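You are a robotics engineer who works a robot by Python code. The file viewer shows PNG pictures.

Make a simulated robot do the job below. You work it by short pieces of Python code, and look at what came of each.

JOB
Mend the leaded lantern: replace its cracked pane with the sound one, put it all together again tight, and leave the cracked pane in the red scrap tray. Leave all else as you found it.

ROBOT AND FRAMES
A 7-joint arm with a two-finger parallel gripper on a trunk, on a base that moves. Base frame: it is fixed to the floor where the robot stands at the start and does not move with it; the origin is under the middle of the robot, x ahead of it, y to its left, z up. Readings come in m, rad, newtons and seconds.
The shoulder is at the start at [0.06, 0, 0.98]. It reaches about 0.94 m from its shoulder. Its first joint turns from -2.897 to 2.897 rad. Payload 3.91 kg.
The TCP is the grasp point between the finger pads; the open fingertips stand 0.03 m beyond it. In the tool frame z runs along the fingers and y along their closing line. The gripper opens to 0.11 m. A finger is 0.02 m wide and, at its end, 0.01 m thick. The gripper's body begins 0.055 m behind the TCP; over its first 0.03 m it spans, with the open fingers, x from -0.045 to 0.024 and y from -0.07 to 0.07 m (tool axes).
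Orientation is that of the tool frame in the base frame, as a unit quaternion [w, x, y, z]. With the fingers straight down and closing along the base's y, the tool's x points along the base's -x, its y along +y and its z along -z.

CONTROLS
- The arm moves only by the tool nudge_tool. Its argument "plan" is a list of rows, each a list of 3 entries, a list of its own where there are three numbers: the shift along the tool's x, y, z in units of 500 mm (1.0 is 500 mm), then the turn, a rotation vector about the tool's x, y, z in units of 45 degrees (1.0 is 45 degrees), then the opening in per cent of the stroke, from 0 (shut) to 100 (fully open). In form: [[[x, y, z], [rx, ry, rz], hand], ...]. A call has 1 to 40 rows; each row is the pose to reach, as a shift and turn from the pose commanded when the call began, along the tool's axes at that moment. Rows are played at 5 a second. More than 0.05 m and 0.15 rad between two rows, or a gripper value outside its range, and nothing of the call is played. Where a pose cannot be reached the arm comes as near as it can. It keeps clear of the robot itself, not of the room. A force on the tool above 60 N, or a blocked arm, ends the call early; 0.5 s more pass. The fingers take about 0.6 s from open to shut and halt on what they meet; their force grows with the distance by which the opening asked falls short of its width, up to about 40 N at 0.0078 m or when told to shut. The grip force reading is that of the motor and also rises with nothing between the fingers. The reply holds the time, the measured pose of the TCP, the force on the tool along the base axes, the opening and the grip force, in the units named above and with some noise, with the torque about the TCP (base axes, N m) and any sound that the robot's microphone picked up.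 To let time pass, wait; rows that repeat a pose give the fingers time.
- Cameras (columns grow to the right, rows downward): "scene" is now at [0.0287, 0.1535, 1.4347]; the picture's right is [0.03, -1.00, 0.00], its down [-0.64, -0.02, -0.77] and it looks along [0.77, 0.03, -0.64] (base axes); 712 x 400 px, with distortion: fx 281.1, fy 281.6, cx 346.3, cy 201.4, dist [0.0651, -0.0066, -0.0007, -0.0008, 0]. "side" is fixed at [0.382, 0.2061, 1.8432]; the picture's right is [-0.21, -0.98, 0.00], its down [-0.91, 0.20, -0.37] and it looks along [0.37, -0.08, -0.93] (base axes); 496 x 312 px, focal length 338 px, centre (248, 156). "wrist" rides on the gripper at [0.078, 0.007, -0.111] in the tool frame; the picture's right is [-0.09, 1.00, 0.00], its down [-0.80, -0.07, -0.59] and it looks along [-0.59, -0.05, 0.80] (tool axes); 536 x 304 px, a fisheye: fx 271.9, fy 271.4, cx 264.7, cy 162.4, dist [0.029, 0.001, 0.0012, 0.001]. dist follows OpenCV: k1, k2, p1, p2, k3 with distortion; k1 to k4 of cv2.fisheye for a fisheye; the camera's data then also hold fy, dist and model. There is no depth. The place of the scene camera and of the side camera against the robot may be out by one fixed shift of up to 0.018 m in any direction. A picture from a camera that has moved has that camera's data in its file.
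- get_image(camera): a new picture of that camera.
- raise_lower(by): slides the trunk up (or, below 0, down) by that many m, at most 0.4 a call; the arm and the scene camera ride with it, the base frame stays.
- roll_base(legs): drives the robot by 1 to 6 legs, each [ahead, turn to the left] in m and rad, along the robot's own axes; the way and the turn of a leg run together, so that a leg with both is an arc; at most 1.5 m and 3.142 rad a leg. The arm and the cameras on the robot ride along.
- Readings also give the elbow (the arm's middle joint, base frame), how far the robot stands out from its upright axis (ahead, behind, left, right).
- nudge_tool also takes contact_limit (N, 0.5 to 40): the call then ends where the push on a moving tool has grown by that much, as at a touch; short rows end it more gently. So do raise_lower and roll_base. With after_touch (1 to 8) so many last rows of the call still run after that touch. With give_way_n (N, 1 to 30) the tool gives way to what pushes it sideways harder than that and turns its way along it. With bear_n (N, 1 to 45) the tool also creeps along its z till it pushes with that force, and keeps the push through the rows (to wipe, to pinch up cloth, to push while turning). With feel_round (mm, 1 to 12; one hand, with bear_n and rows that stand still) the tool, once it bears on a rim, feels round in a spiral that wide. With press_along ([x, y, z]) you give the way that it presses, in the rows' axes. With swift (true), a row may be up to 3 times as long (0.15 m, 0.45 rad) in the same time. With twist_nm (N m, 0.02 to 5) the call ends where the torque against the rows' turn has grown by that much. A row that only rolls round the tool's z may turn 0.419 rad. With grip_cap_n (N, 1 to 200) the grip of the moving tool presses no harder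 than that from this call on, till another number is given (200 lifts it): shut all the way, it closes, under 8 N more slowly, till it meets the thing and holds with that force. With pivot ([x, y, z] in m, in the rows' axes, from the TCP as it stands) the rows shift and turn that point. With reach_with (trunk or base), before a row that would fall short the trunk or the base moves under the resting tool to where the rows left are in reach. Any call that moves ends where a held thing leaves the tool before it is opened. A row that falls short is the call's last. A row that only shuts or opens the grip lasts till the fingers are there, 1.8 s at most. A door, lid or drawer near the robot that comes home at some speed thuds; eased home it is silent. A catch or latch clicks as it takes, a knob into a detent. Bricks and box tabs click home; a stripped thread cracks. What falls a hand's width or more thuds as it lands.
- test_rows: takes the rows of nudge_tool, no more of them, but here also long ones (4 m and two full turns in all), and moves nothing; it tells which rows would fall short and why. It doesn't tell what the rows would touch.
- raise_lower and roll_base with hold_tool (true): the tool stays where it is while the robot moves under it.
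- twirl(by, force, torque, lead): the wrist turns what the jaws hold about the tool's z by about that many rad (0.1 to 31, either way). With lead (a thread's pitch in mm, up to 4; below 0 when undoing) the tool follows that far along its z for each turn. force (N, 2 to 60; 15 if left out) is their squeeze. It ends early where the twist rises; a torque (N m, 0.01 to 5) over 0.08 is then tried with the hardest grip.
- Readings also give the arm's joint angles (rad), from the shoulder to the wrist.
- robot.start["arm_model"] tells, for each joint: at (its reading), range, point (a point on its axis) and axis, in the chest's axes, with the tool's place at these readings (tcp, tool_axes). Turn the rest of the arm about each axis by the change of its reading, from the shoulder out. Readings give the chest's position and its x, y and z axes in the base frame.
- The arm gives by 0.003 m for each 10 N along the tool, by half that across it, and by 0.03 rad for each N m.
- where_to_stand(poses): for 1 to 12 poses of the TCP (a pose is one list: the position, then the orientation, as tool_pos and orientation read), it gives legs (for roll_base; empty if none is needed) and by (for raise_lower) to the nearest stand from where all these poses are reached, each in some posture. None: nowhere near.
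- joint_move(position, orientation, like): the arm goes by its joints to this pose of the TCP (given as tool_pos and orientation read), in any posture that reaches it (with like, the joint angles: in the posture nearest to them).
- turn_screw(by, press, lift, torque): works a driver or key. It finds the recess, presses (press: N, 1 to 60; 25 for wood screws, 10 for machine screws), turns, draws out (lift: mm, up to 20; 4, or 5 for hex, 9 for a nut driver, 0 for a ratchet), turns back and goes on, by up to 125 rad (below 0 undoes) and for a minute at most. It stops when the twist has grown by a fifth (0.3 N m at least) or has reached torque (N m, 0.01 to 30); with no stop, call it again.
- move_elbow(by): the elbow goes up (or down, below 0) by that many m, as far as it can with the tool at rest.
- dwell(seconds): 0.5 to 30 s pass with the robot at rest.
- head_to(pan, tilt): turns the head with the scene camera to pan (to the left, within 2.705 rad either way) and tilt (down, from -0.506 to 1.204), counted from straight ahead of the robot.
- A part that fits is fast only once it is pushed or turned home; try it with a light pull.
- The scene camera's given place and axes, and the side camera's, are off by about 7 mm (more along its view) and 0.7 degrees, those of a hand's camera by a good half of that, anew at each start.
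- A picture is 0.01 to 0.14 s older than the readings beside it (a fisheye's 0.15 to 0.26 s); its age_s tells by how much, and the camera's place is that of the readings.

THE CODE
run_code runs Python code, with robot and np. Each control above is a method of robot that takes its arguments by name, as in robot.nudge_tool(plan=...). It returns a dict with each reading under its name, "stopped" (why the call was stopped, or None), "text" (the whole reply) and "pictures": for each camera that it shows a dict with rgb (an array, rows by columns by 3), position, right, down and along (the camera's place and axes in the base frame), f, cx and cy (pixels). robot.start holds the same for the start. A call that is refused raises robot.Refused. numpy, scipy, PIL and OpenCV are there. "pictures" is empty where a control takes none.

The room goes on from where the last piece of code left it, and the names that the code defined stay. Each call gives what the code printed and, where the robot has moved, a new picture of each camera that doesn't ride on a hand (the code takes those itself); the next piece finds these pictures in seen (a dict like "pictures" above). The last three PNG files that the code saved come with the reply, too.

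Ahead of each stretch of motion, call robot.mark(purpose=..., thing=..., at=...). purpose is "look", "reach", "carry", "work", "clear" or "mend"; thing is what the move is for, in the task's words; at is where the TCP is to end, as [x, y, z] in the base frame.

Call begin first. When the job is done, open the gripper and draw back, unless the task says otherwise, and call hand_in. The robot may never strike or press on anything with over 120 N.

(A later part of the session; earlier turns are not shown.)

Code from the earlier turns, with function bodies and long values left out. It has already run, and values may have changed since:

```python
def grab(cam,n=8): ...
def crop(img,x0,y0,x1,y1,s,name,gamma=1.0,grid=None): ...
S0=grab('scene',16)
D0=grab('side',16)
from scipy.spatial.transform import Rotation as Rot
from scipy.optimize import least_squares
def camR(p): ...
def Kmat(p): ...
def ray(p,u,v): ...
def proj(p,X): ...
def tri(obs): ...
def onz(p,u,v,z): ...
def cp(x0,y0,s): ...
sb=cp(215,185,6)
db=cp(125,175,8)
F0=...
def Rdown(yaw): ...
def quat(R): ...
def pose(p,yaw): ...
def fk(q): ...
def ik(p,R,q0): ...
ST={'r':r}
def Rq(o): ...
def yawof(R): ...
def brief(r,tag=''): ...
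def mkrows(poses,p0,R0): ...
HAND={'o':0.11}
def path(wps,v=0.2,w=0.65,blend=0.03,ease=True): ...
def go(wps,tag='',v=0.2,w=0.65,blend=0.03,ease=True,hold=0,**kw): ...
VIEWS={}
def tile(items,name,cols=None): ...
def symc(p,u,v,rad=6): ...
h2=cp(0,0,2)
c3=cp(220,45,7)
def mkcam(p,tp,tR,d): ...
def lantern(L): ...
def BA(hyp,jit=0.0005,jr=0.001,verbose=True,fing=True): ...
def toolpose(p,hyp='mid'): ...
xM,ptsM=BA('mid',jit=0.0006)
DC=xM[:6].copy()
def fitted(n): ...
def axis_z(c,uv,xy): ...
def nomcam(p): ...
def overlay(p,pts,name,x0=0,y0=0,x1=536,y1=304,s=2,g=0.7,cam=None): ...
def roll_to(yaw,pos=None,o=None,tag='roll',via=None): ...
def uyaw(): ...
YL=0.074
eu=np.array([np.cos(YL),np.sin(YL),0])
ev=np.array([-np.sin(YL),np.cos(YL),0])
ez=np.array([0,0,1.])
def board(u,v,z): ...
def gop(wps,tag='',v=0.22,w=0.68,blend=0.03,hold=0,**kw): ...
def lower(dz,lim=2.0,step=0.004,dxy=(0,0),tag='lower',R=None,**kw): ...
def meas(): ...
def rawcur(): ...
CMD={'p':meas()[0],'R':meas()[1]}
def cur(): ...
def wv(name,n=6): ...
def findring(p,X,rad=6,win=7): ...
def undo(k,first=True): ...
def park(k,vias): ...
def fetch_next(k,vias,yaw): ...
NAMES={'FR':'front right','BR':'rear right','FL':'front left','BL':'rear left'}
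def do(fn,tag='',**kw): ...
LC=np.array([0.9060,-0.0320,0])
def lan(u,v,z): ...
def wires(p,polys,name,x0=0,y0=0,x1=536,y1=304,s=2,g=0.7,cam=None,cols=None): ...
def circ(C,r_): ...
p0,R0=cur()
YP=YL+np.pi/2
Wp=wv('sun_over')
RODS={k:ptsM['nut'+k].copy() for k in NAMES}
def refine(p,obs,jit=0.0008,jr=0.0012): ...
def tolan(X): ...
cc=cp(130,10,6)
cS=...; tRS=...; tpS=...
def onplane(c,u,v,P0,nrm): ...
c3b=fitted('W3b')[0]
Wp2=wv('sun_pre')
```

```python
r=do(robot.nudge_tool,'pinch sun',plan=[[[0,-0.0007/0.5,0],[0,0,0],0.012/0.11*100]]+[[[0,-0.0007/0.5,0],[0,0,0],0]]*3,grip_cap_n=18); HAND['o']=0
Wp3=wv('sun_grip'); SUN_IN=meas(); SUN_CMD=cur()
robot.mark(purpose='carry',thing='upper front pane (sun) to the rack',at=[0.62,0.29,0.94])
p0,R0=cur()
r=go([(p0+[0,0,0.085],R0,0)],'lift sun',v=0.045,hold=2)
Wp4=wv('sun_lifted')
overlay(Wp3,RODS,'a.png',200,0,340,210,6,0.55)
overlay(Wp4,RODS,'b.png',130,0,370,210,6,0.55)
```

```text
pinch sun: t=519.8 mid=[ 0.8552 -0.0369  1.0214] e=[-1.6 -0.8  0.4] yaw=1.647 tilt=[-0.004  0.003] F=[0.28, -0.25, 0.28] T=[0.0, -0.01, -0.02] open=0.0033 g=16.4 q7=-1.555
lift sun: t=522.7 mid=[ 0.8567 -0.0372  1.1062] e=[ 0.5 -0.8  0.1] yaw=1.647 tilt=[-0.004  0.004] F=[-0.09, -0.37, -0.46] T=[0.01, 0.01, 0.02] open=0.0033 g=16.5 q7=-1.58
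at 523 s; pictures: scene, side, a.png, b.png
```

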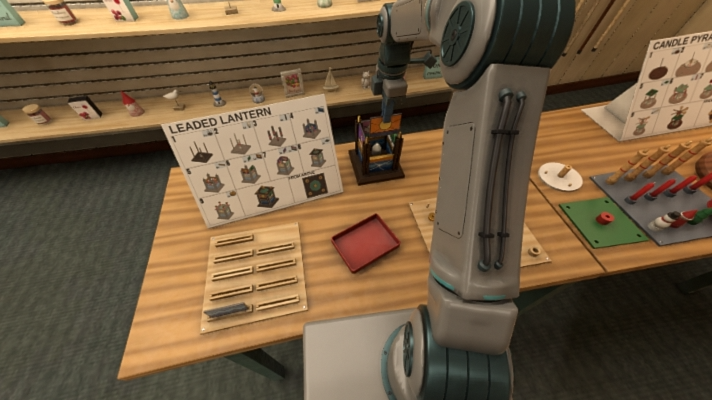

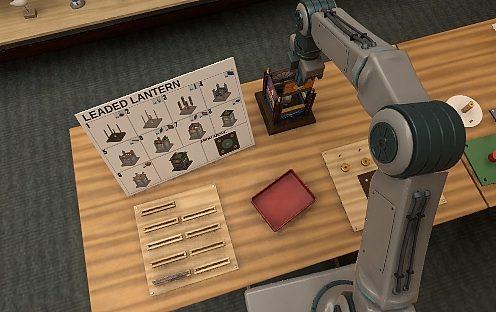

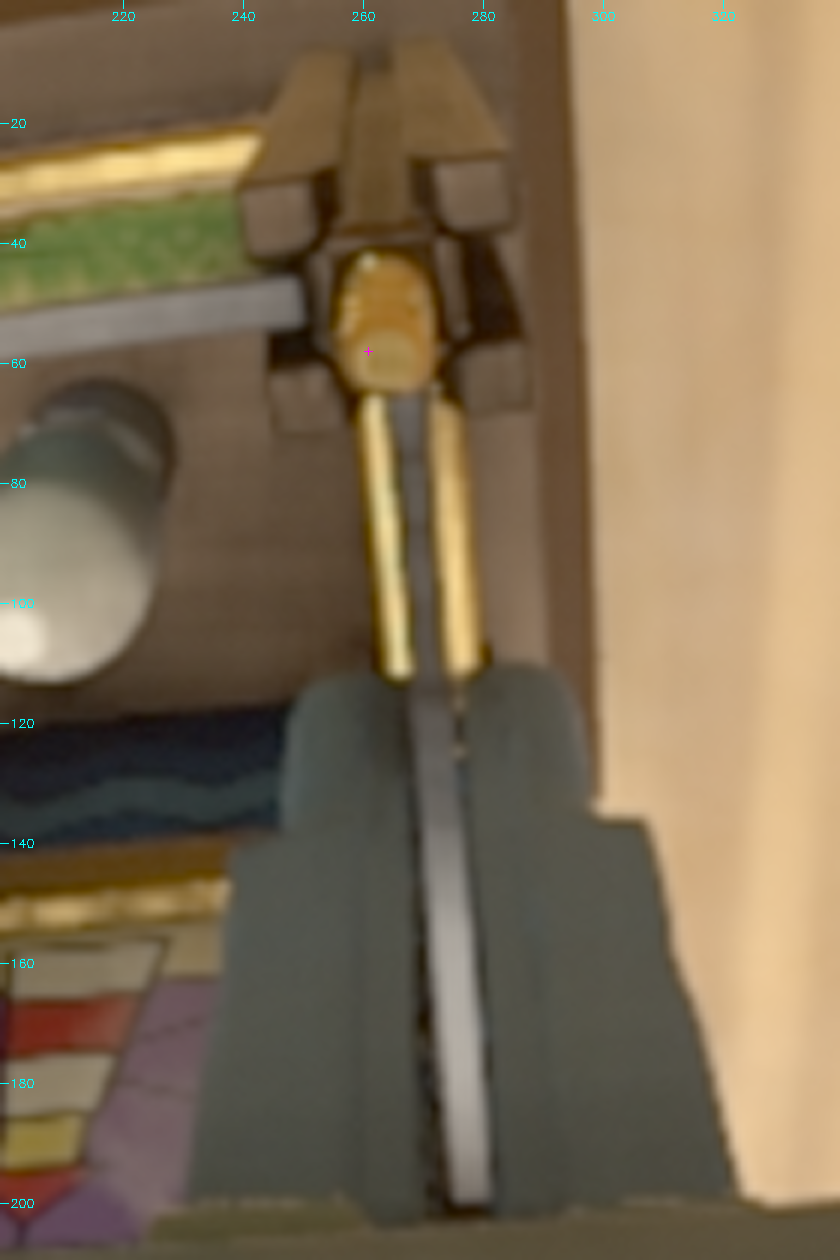

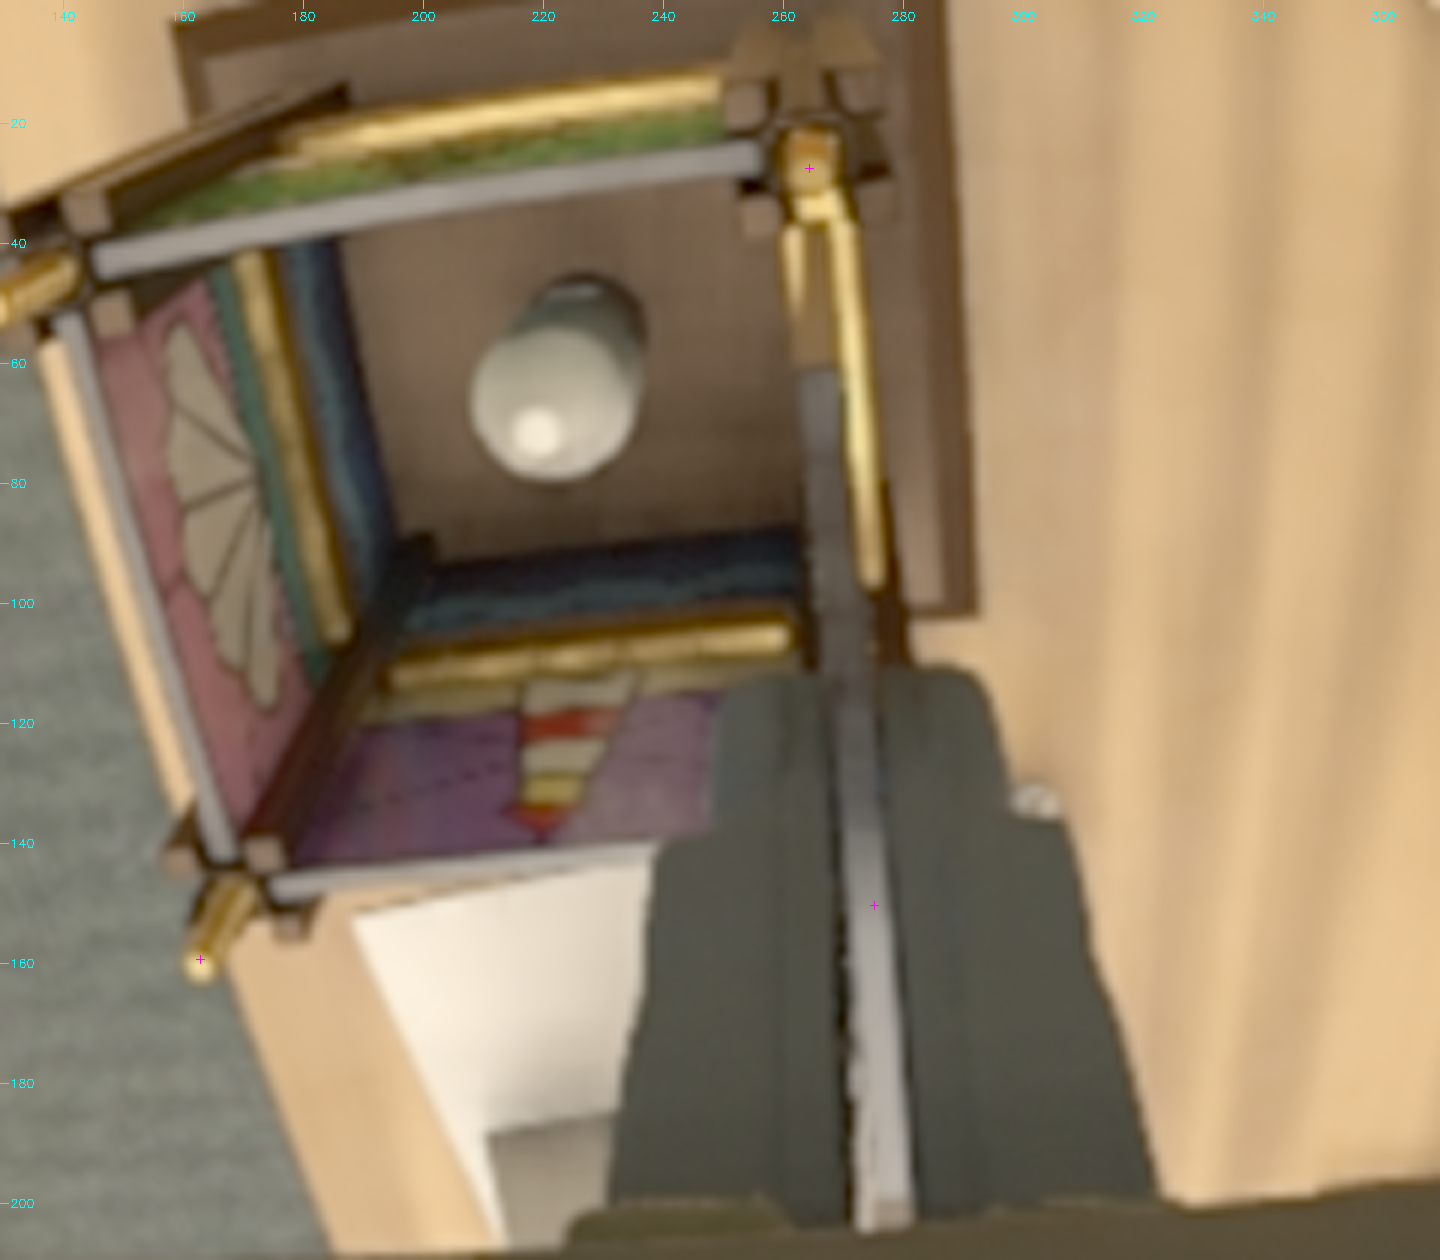

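```python
ct=mkcam(Wp4,np.zeros(3),np.eye(3),DC)
for uv in [(265.7,61),(268,87)]: print(uv,onplane(ct,*uv,np.array([0.043,0,0]),np.array([1.,0,0])))
print('far top',onplane(ct,277.3,200.3,np.array([0,0,0.0145]),ez))
V=lambda n:nomcam(VIEWS[n])
rBR=tri([(V('W2'),422,71.5),(V('FL_top'),*symc(VIEWS['FL_top'],*h2(105,46),3)),(V('FL_off'),*symc(VIEWS['FL_off'],*h2(197,300),3)),(V('W9'),30+258/5-.5,936/5-.5),(V('BL_top'),*h2(119,277))]); print(rBR)
KN={'nutFL':ptsM['nutFL'],'nutFR':ptsM['nutFR'],'nutBL':ptsM['nutBL'],'nutBR':ptsM['nutBR'],'roofFR':ptsM['roofFR'],'boardBL':[0.7203,-0.112,0.8585],'boardBR':[0.7415,-0.3954,0.8585],'boardFL':[0.4764,-0.129,0.858],'boardFR':[0.4975,-0.4135,0.858],'rackBR':rBR[0]}
def calib(p,obs):
    def mk(j):
        q=dict(p); q['position']=p['position']+j[:3]; R=Rot.from_rotvec(j[3:]).as_matrix()@camR(p); q['right'],q['down'],q['along']=R.T; return q
    f=lambda j:np.r_[j[:3]/0.015,j[3:]/0.012,((proj(mk(j),[o[0] for o in obs])-np.array([o[1] for o in obs]))/0.4).ravel()]
    s=least_squares(f,np.zeros(6),x_scale=1e-2); print(s.x,(s.fun[6:]*0.4).round(1)); return mk(s.x)
cD=calib(D0,[(KN[k],F0[k][1]) for k in KN]); cS0=calib(S0,[(KN[k],F0[k][0]) for k in KN])
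for k in('rackBL','rackBR','rackFL','rackFR'): print(k,tri([(cS0,*F0[k][0]),(cD,*F0[k][1])]),onz(cD,*F0[k][1],0.8585))
# slot ends (dark line) in side picture and scene picture
SL={'R4':((468,346),(720,266)),'R3':((500,477),(750,401)),'R2':((533,617),(790,540)),'R1':((565,763),(825,680)),'L5':((134,302),(392,228)),'L2':((214,718),(478,633))}
for k,(a,b) in SL.items():
    A=onz(cD,*db(*a),0.868);B=onz(cD,*db(*b),0.868); print(k,(A+B)/2,np.linalg.norm(A-B),np.arctan2(-(A-B)[0],(A-B)[1]))
print('spare top',tri([(cS0,*sb(111,397)),(cD,*db(220,856))]),tri([(cS0,*sb(337,388)),(cD,*db(485,783))]))
print('R4 scene',[onz(cS0,*sb(*a),0.868) for a in((451,199),(638,190))])
for a,b in [((868,183),(250.7,199.5)),((1147,98),(291,169)),((1278,245),(315.5,198)),((972,353),(275,231))]: print('tray',tri([(cS0,*sb(*a)),(cD,*b)]))
```

```text
(265.7, 61) [0.043  0.     0.0117]
(268, 87) [ 0.043   0.0007 -0.0222]
far top [-0.0446 -0.0006  0.0145]
(array([0.6935, 0.2478, 0.8584]), [1.9, 1.4, 1.1, 1.2, 1.3])
[-0.0003  0.0046 -0.0022 -0.0002  0.004  -0.009 ] [-0.  -0.3  0.  -0.1  0.  -0.1  0.   0.  -0.2  0.5  0.1 -0.2  0.   0.1 -0.1  0.1  0.1 -0.1  0.1  0.1]
[-0.0054  0.0032 -0.0057  0.0154  0.0051 -0.0007] [ 0.4 -0.3 -0.1 -0.1  0.3  0.1 -0.1  0.  -0.4 -0.4  0.   0.  -0.1  0.5 -0.   0.2 -0.  -0.2 -0.   0.3]
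rackBL (array([0.6777, 0.4824, 0.8572]), [0.7, 0.7]) [0.6775 0.4813 0.8585]
rackBR (array([0.6936, 0.2479, 0.8593]), [0.2, 0.2]) [0.6938 0.2481 0.8585]
rackFL (array([0.4346, 0.465 , 0.8548]), [0.1, 0.1]) [0.4344 0.4641 0.8585]
rackFR (array([0.4506, 0.231 , 0.8576]), [0.1, 0.1]) [0.4505 0.231  0.8585]
R4 [0.6184 0.3024 0.868 ] 0.09458465599478816 0.09176287243873876
R3 [0.5687 0.2997 0.868 ] 0.09182338147053905 0.07336578738835176
R2 [0.5182 0.2956 0.868 ] 0.09255381440344881 0.06359050844934283
R1 [0.4686 0.2929 0.868 ] 0.092296404608843 0.07563580803072299
L5 [0.6601 0.4177 0.868 ] 0.09549570735278179 0.06791822332232339
L2 [0.5102 0.4077 0.868 ] 0.09308027021429889 0.08419547577982577
spare top (array([0.4581, 0.4483, 0.9064]), [0.7, 0.7]) (array([0.4613, 0.3599, 0.9089]), [0.1, 0.1])
R4 scene [array([0.6139, 0.349 , 0.868 ]), array([0.6216, 0.2591, 0.868 ])]
tray (array([0.6219, 0.1471, 0.8739]), [0.1, 0.1])
tray (array([0.6871, 0.006 , 0.8743]), [0.5, 0.5])
tray (array([ 0.5843, -0.0405,  0.8728]), [0.6, 0.6])
tray (array([0.5181, 0.1011, 0.8703]), [1.1, 1.1])
at 523 s; pictures: none, as the robot has not moved
```

```python
b_=onplane(ct,264.8,37.5,np.array([0.042,0,0]),np.array([1.,0,0])); print('pane bottom in tool',b_)
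SUNB=float(b_[2]); assert 0.06<SUNB<0.11
SLOT=np.array([0.6182,0.3032,0.868]); YR=0.071+np.pi/2
p0,_=cur()
hov=SLOT+[0,0,SUNB+0.014]+0.0012*(-ev)
r=gop([(p0+[-0.01,0,0.012],None,0),([0.74,0.02,1.11],None,0),(hov+[0,0,0.05],YR,0),(hov,YR,0)],'carry sun',v=0.2,blend=0.025,hold=2)
Ws=wv('sun_hover')
def rect(C,hu,hv,yaw=YL):
    a=np.array([np.cos(yaw),np.sin(yaw),0]);b=np.array([-a[1],a[0],0]); return [np.array(C)+s*hu*a+t*hv*b for s,t in((1,1),(1,-1),(-1,-1),(-1,1),(1,1))]
wires(Ws,[rect(SLOT,0.003,0.046,0.071)],'a.png',170,0,370,200,7,0.8)
overlay(Ws,[rBR[0]],'b.png')
```

```text
pane bottom in tool [ 0.042  -0.0004  0.0784]
carry sun: t=526.2 mid=[0.6183 0.3051 0.958 ] e=[ 0.   3.1 -2.5] yaw=1.636 tilt=[0.004 0.001] F=[0.51, -0.03, -0.51] T=[-0.02, -0.01, 0.0] open=0.0033 g=16.7 q7=-0.606
at 526 s; pictures: scene, side, a.png, b.png
```

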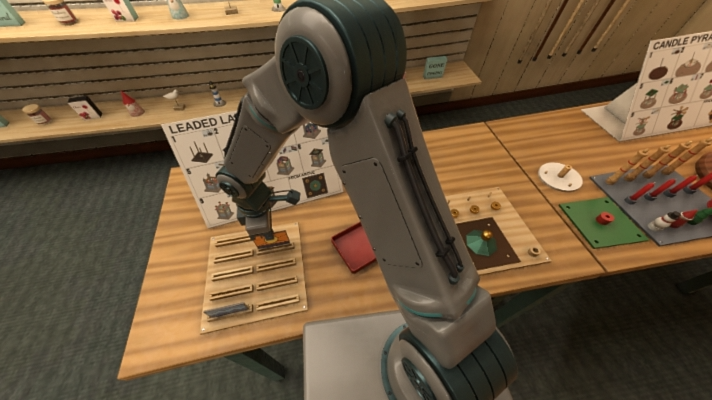

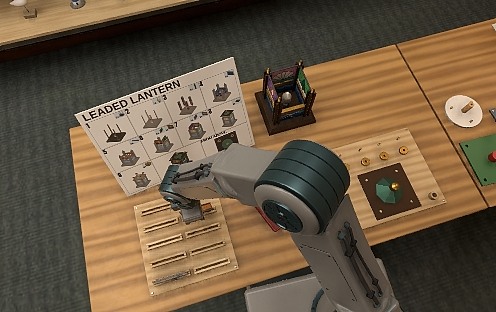

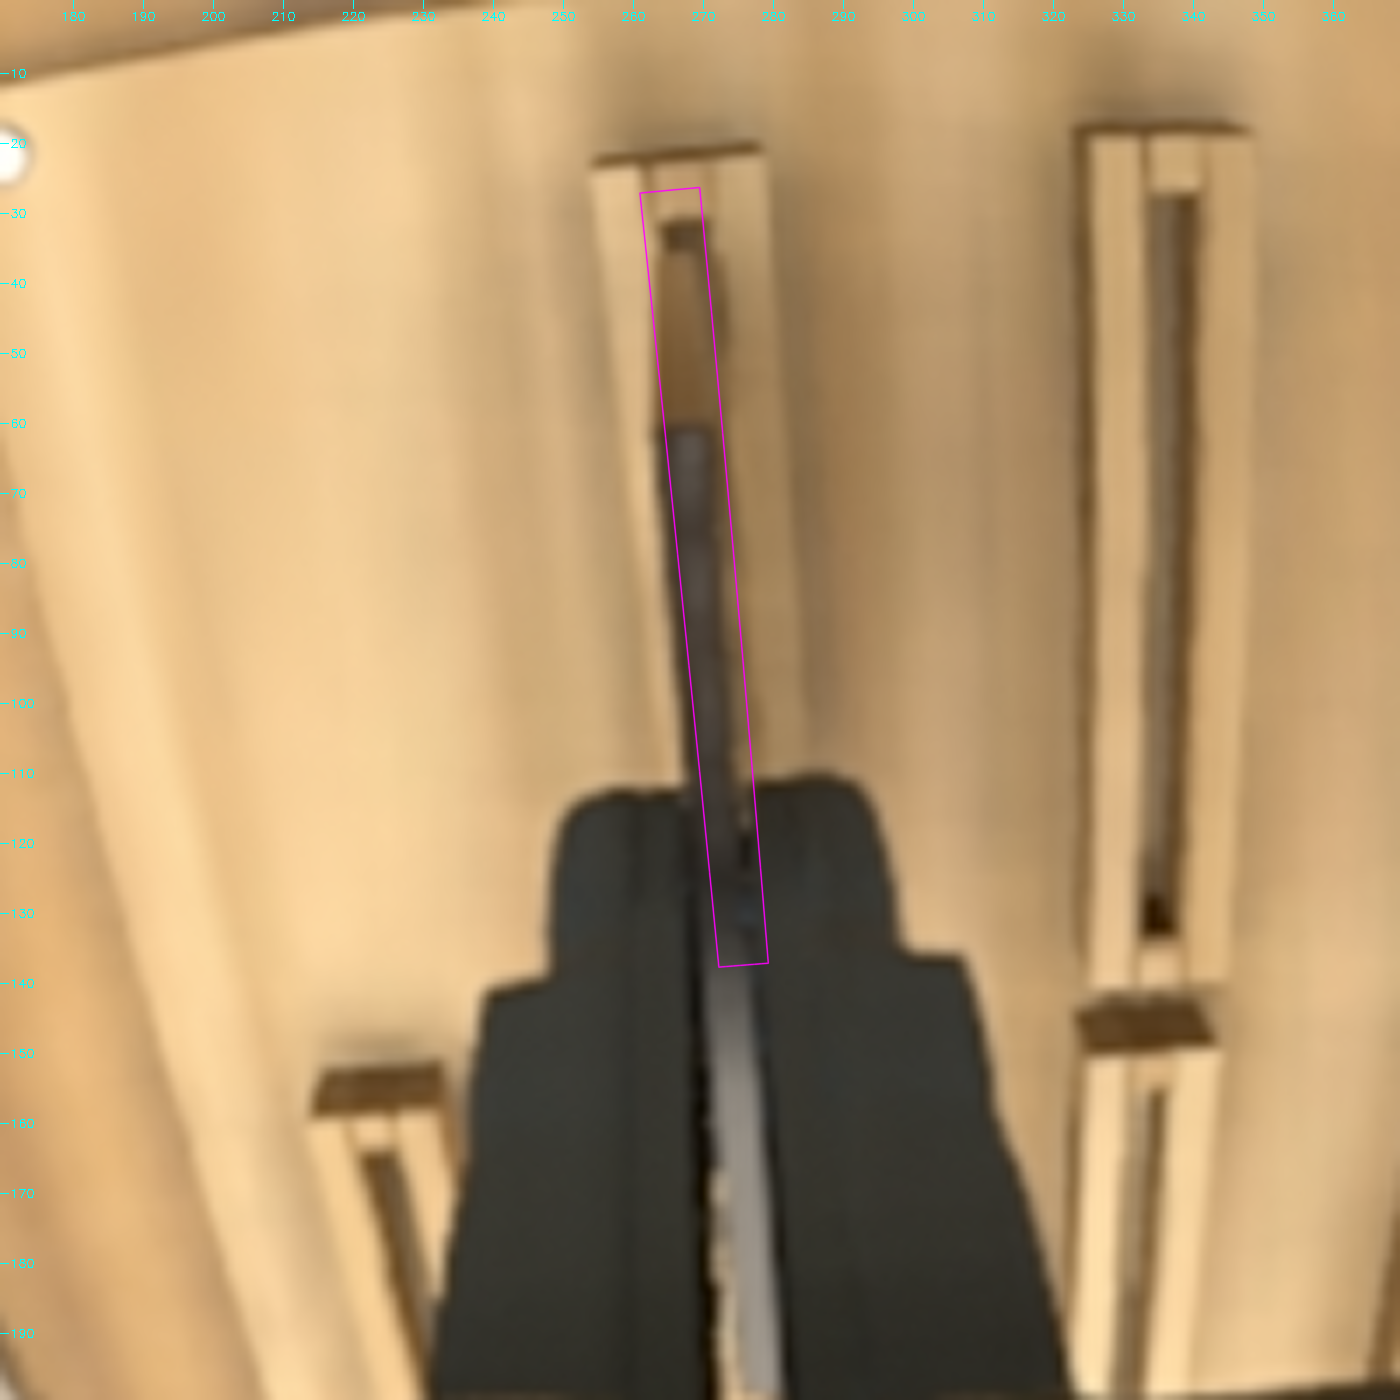

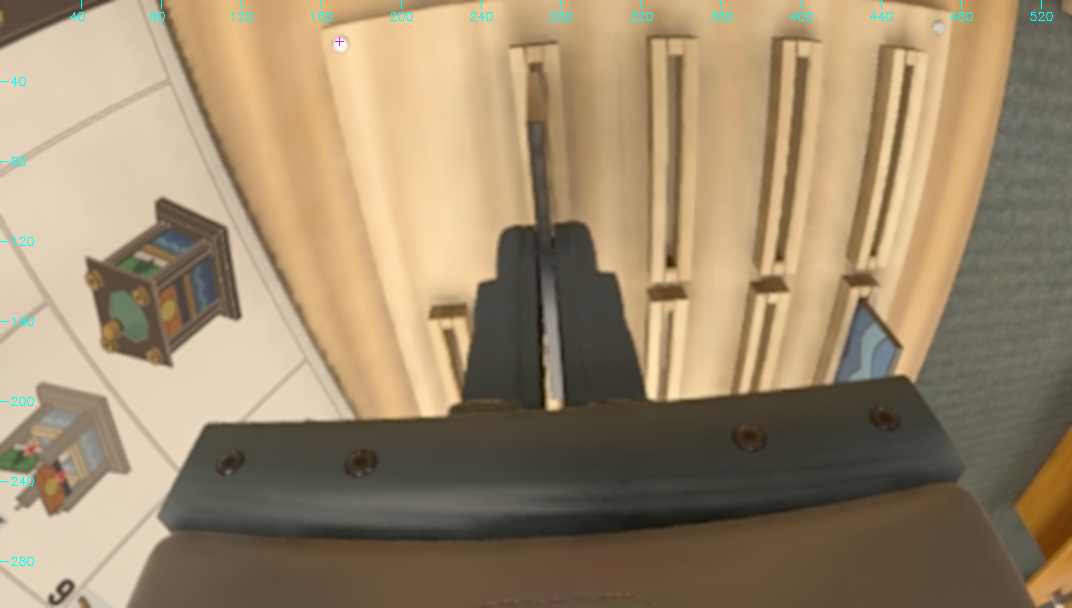

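```python
c=nomcam(Ws); tp,tR=toolpose(Ws); c7=cp(170,0,7)
for z in(0.866,0.868,0.870):
    P=[onz(c,*c7(*q),z) for q in((685,217),(1172,195),(1157,935),(1157,1091),(378,1153))]
    print(z,[ (tR.T@(x-tp)*1000).round(1) for x in P], 'len',np.linalg.norm(P[1]-P[2]),'yaw',np.arctan2(-(P[2]-P[1])[0],(P[2]-P[1])[1]),'pitch',np.linalg.norm(P[1]-P[0]))
tile([(Ws['f32'],250,15,285,75,14,0.8),(Wp4['f32'],250,15,285,75,14,0.6),(Wp3['f32'],250,15,285,75,14,0.6)],'a.png')
```

```text
0.866 [array([44.6,  1.7, 91.9]), array([44.4, 51.9, 91.7]), array([-45.1,  52.2,  91.8]), array([-68.8,  53.4,  91.8]), array([-69.7, -49. ,  92.2])] len 0.08953468601061783 yaw 0.0685577357306595 pitch 0.05022005984998869
0.868 [array([44.9,  1.7, 89.9]), array([44.7, 51.4, 89.7]), array([-43.9,  51.7,  89.8]), array([-67.4,  52.9,  89.8]), array([-68.2, -48.5,  90.2])] len 0.08863853556657264 yaw 0.06855773573066051 pitch 0.04971740852076849
0.87 [array([45.2,  1.7, 87.9]), array([45. , 50.9, 87.7]), array([-42.7,  51.2,  87.8]), array([-65.9,  52.4,  87.8]), array([-66.8, -48. ,  88.2])] len 0.08774238512252744 yaw 0.06855773573066029 pitch 0.04921475719154839
at 526 s; pictures: a.png
```

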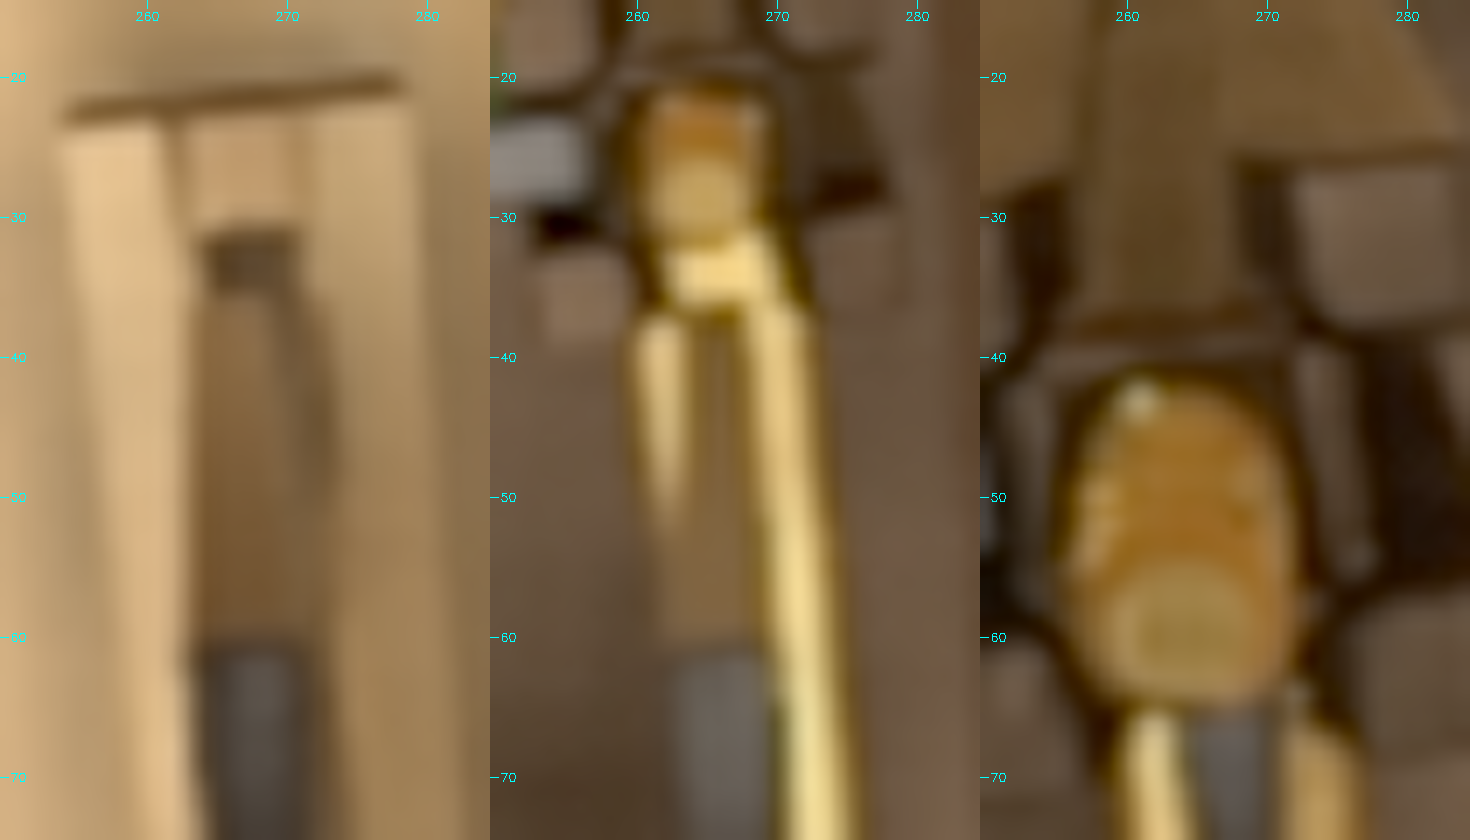

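```python
def nudge_path(offs,tag,R=None,o=None,**kw):
    """offs: world offsets from the commanded pose"""
    p0,R0=cur(); o=HAND['o'] if o is None else o
    ps=[(p0+np.array(d),R0 if R is None else R,o) for d in offs]
    return do(robot.nudge_tool,tag,plan=mkrows(ps,p0,R0),**kw)
d=tR@np.array([0.0013,0.0012,0]); d[2]=0
R1=Rot.from_rotvec([0,0,0.003]).as_matrix()@cur()[1]
offs=[d*0.6+[0,0,-0.001],d+[0,0,-0.002]]+[d+[0,0,-0.002-0.003*k] for k in range(1,9)]
r=nudge_path(offs,'sun into slot',R=R1,contact_limit=3.0)
Ws2=wv('sun_slot'); crop(Ws2['f32'],170,0,370,200,7,'a.png',0.8,10)
```

```text
sun into slot: t=528.0 mid=[0.6182 0.3016 0.95  ] e=[ 1.  -0.1  0. ] yaw=1.637 tilt=[0.003 0.   ] F=[-0.3, -0.3, -0.7] T=[-0.02, 0.02, 0.05] open=0.0033 g=16.6 q7=-0.602
    STOP: stopped in row 6: the force on the tool changed by as much as was asked; the commanded pose now lies on the row's line, as far along as the tool got
at 528 s; pictures: scene, side, a.png
```

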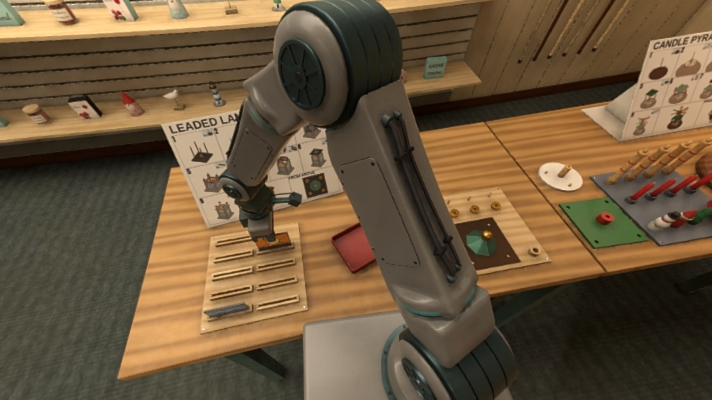

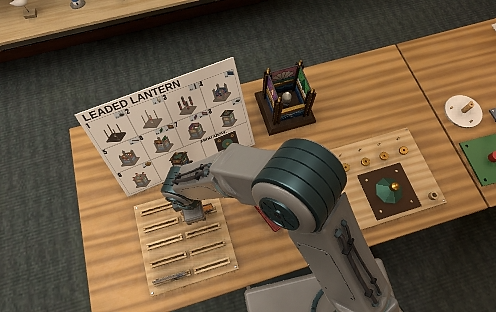

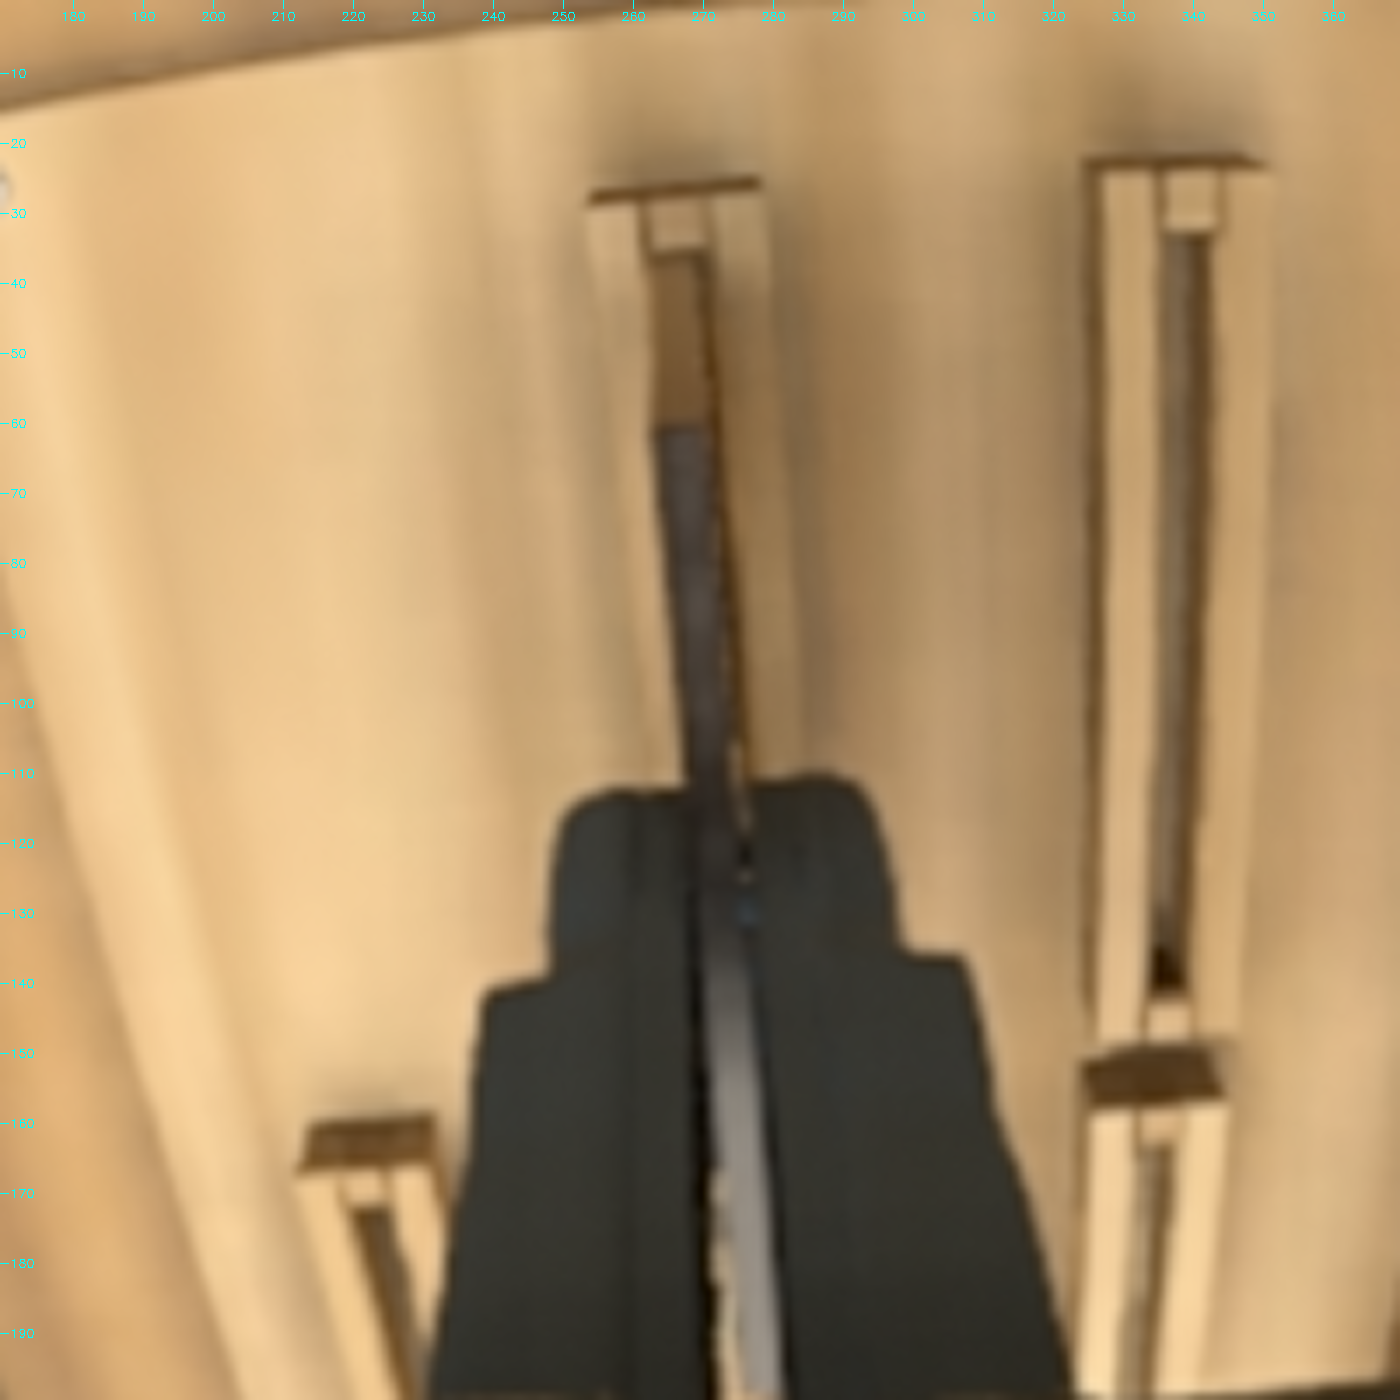

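```python
tp,tR=toolpose(Ws2); c=nomcam(Ws2)
print([ (tR.T@(onz(c,*c7(*q),0.867)-tp)*1000).round(1) for q in((678,250),(1187,236),(1167,992))])
d=tR@np.array([-0.0014,0,0]); d[2]=0
offs=[d*0.7+[0,0,0.0006],d+[0,0,0.0003]]+[d+[0,0,-0.003*k] for k in range(1,7)]
r=nudge_path(offs,'sun into slot',contact_limit=3.0)
Ws3=wv('sun_slot2'); crop(Ws3['f32'],170,0,370,200,7,'a.png',0.8,10)
```

```text
[array([42.7,  0.7, 83. ]), array([41.5, 51.2, 82.8]), array([-47.8,  51.6,  82.8])]
sun into slot: t=529.3 mid=[0.6183 0.302  0.95  ] e=[0.7 0.3 0. ] yaw=1.637 tilt=[0.003 0.   ] F=[-1.1, 0.0, -0.7] T=[-0.03, 0.01, 0.04] open=0.0033 g=17.1 q7=-0.602
    STOP: stopped in row 4: the force on the tool changed by as much as was asked; the commanded pose now lies on the row's line, as far along as the tool got
at 529 s; pictures: scene, side, a.png
```

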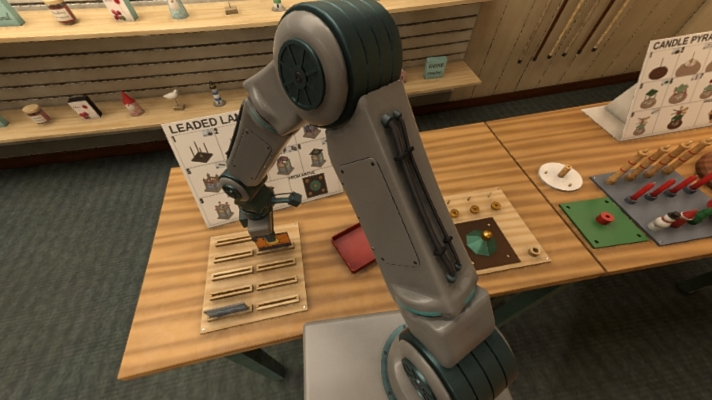

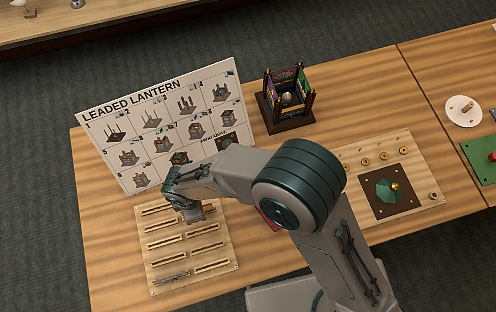

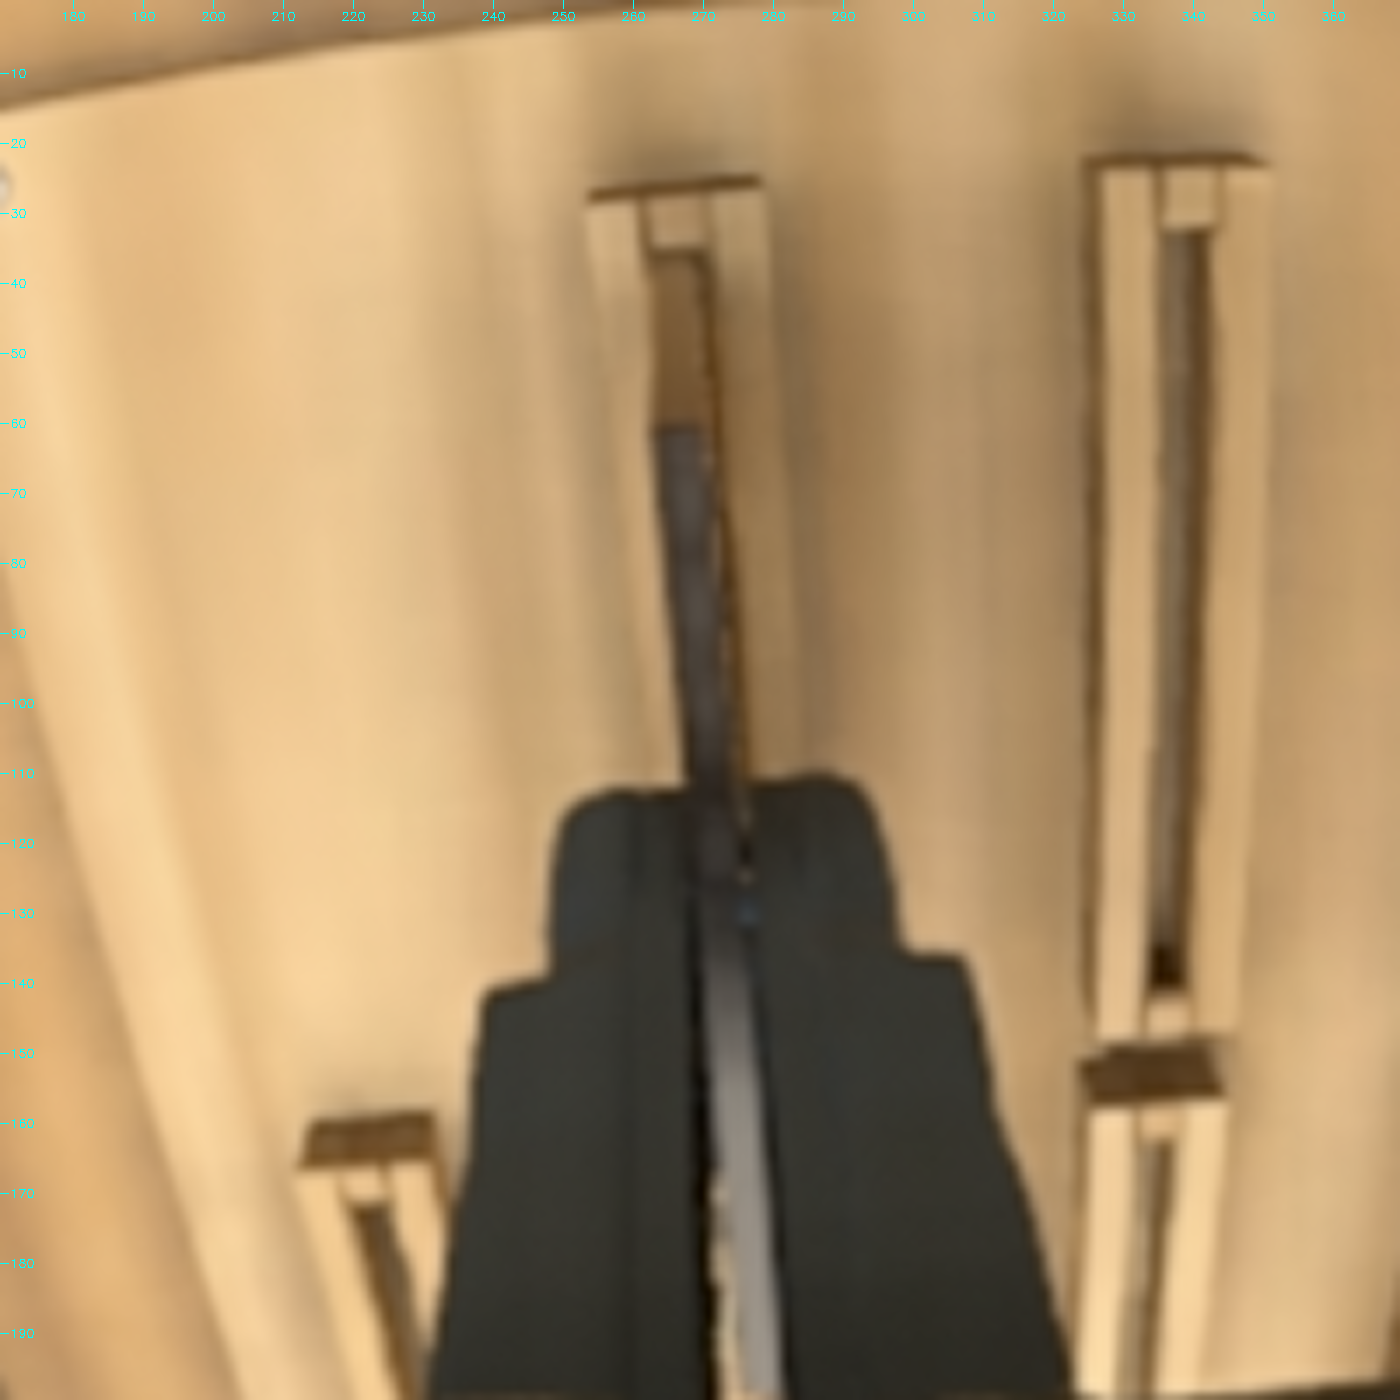

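```python
print(ST['r']['clock'], cur()[0], HAND)
S4=grab('scene',12)
c=nomcam(Ws3); tp,tR=toolpose(Ws3)
top=onz(c,*c7(1155,1101),0.867); print('L3 end top',top)
print('L3 end foot',onplane(c,*c7(1150,1047),top,ev))
ct=mkcam(Ws,np.zeros(3),np.eye(3),DC)
for x in(0.041,0.042,0.043): print(x,onplane(ct,267,60.7,np.array([x,0,0]),np.array([1.,0,0])),onplane(ct,266,35.3,np.array([x,0,0]),np.array([1.,0,0])))
crop(S4['f32'],195,215,315,330,10,'a.png',0.8,10)
tile([(Ws['f32'],250,15,285,75,14,0.8),(Ws2['f32'],250,15,285,75,14,0.8),(Ws3['f32'],250,15,285,75,14,0.8)],'b.png')
```

```text
529.3 [0.6178 0.3018 0.95  ] {'o': 0.0}
L3 end top [0.5635 0.3623 0.867 ]
L3 end foot [0.5616 0.3622 0.855 ]
0.041 [0.041  0.0005 0.0196] [0.041  0.0004 0.093 ]
0.042 [0.042  0.0005 0.0158] [0.042  0.0004 0.0871]
0.043 [0.043  0.0006 0.012 ] [0.043  0.0005 0.0811]
at 529 s; pictures: a.png, b.png
```

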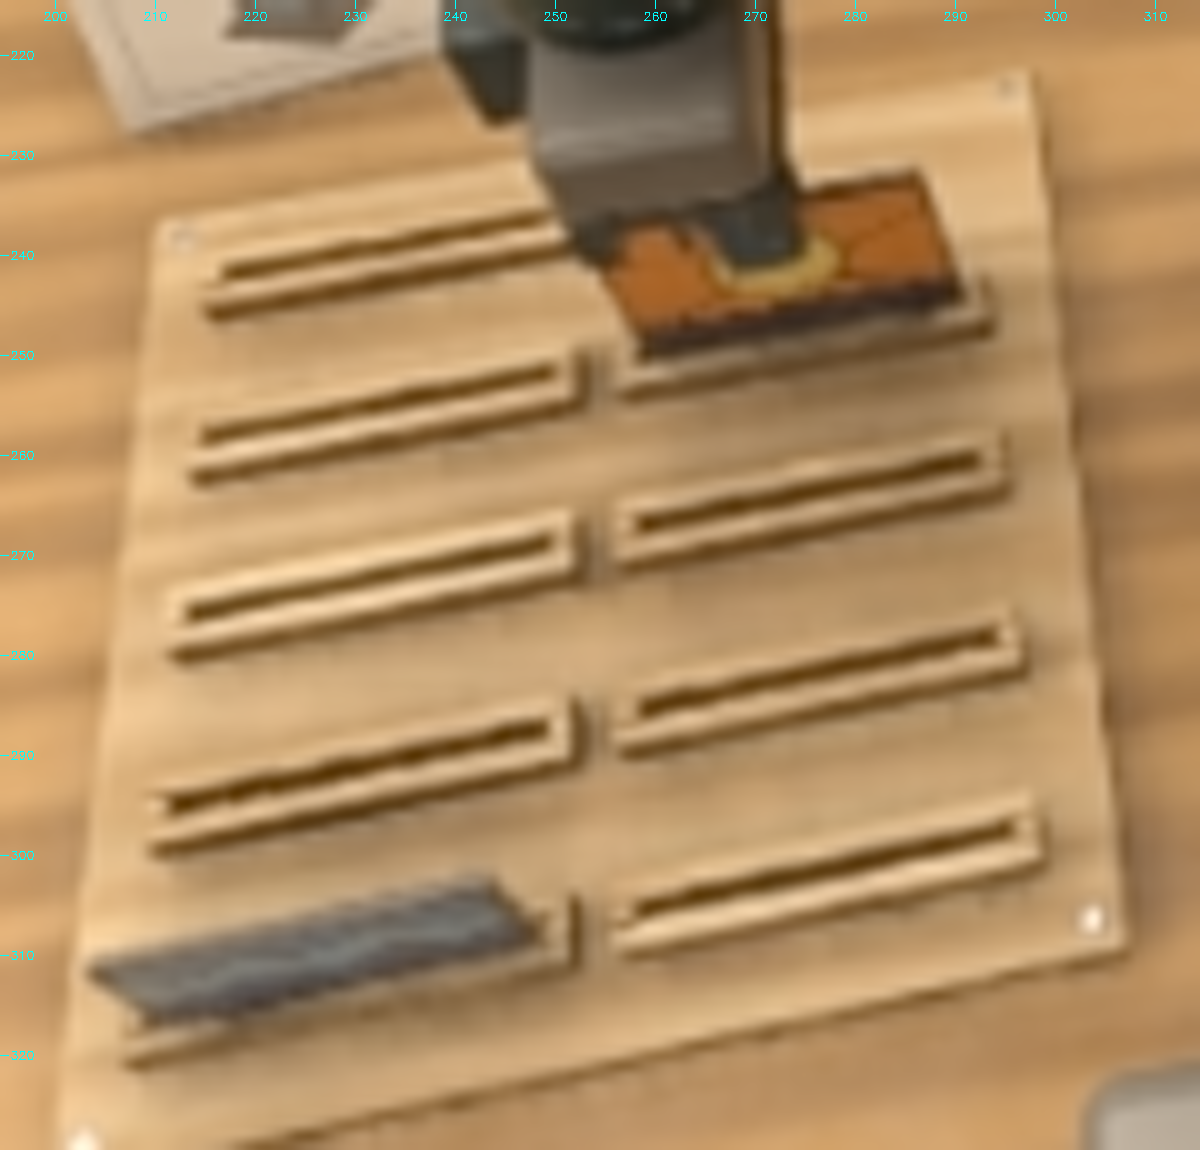

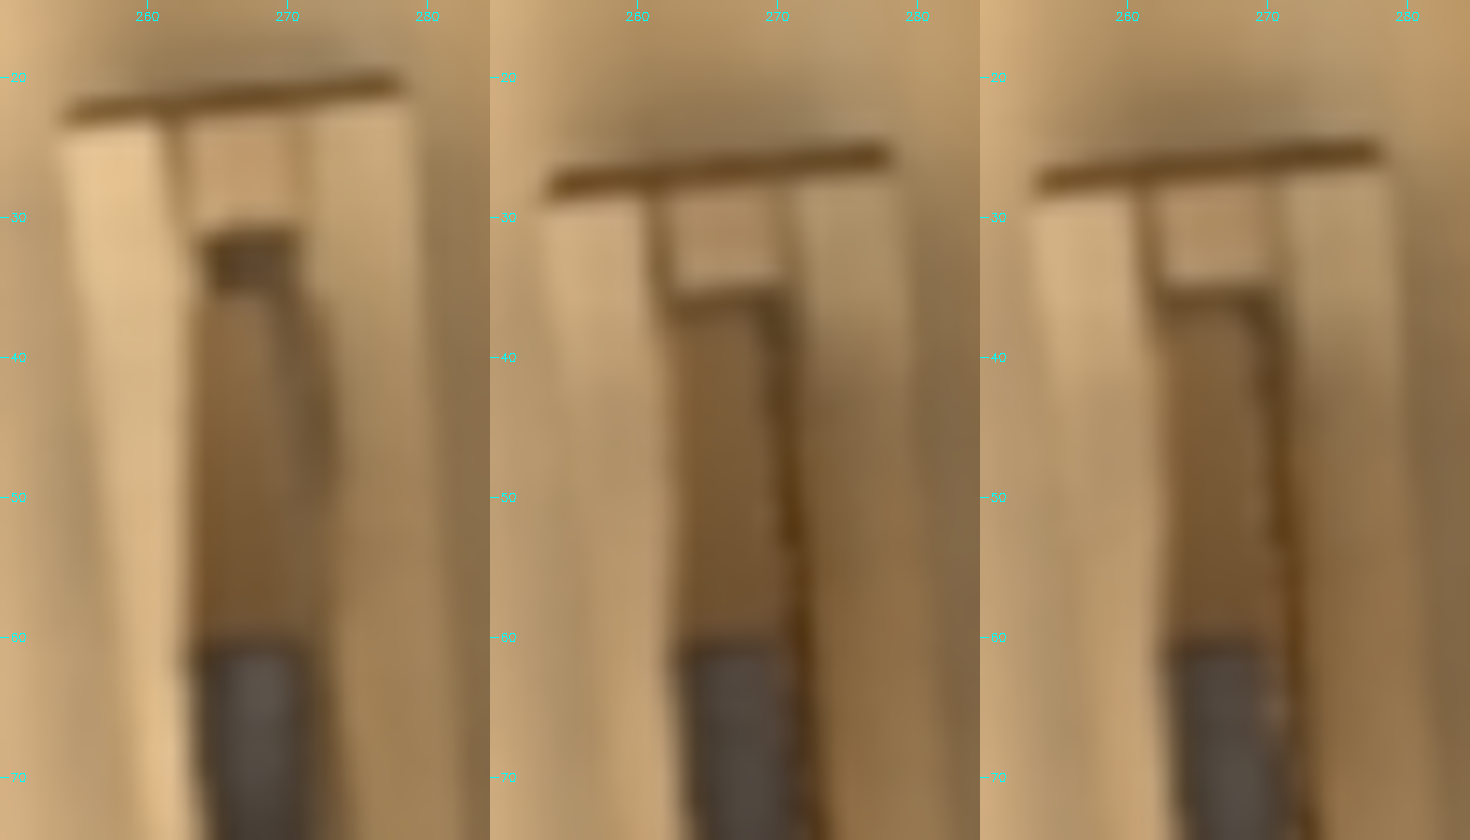

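```python
robot.mark(purpose='carry',thing='upper front pane (sun) into the rack slot',at=[0.618,0.303,0.94])
d=tR@np.array([-0.0019,0.0003,0]); d[2]=0
offs=[d*0.3+[0,0,0.0015],d+[0,0,0.0015],d+[0,0,0.001]]+[d+[0,0,0.001-0.003*k] for k in range(1,7)]
r=nudge_path(offs,'sun into slot',contact_limit=3.5)
Ws4=wv('sun_slot3'); crop(Ws4['f32'],170,0,370,200,7,'a.png',0.8,10)
tp,tR=toolpose(Ws4); c=nomcam(Ws4)
```

```text
sun into slot: t=531.6 mid=[0.6172 0.3039 0.94  ] e=[-0.2  0.3  0. ] yaw=1.637 tilt=[0.004 0.002] F=[-1.3, -0.8, 0.4] T=[0.01, 0.08, 0.01] open=0.0033 g=16.0 q7=-0.588
    STOP: stopped in row 9: the force on the tool changed by as much as was asked; the commanded pose now lies on the row's line, as far along as the tool got
at 532 s; pictures: scene, side, a.png
```

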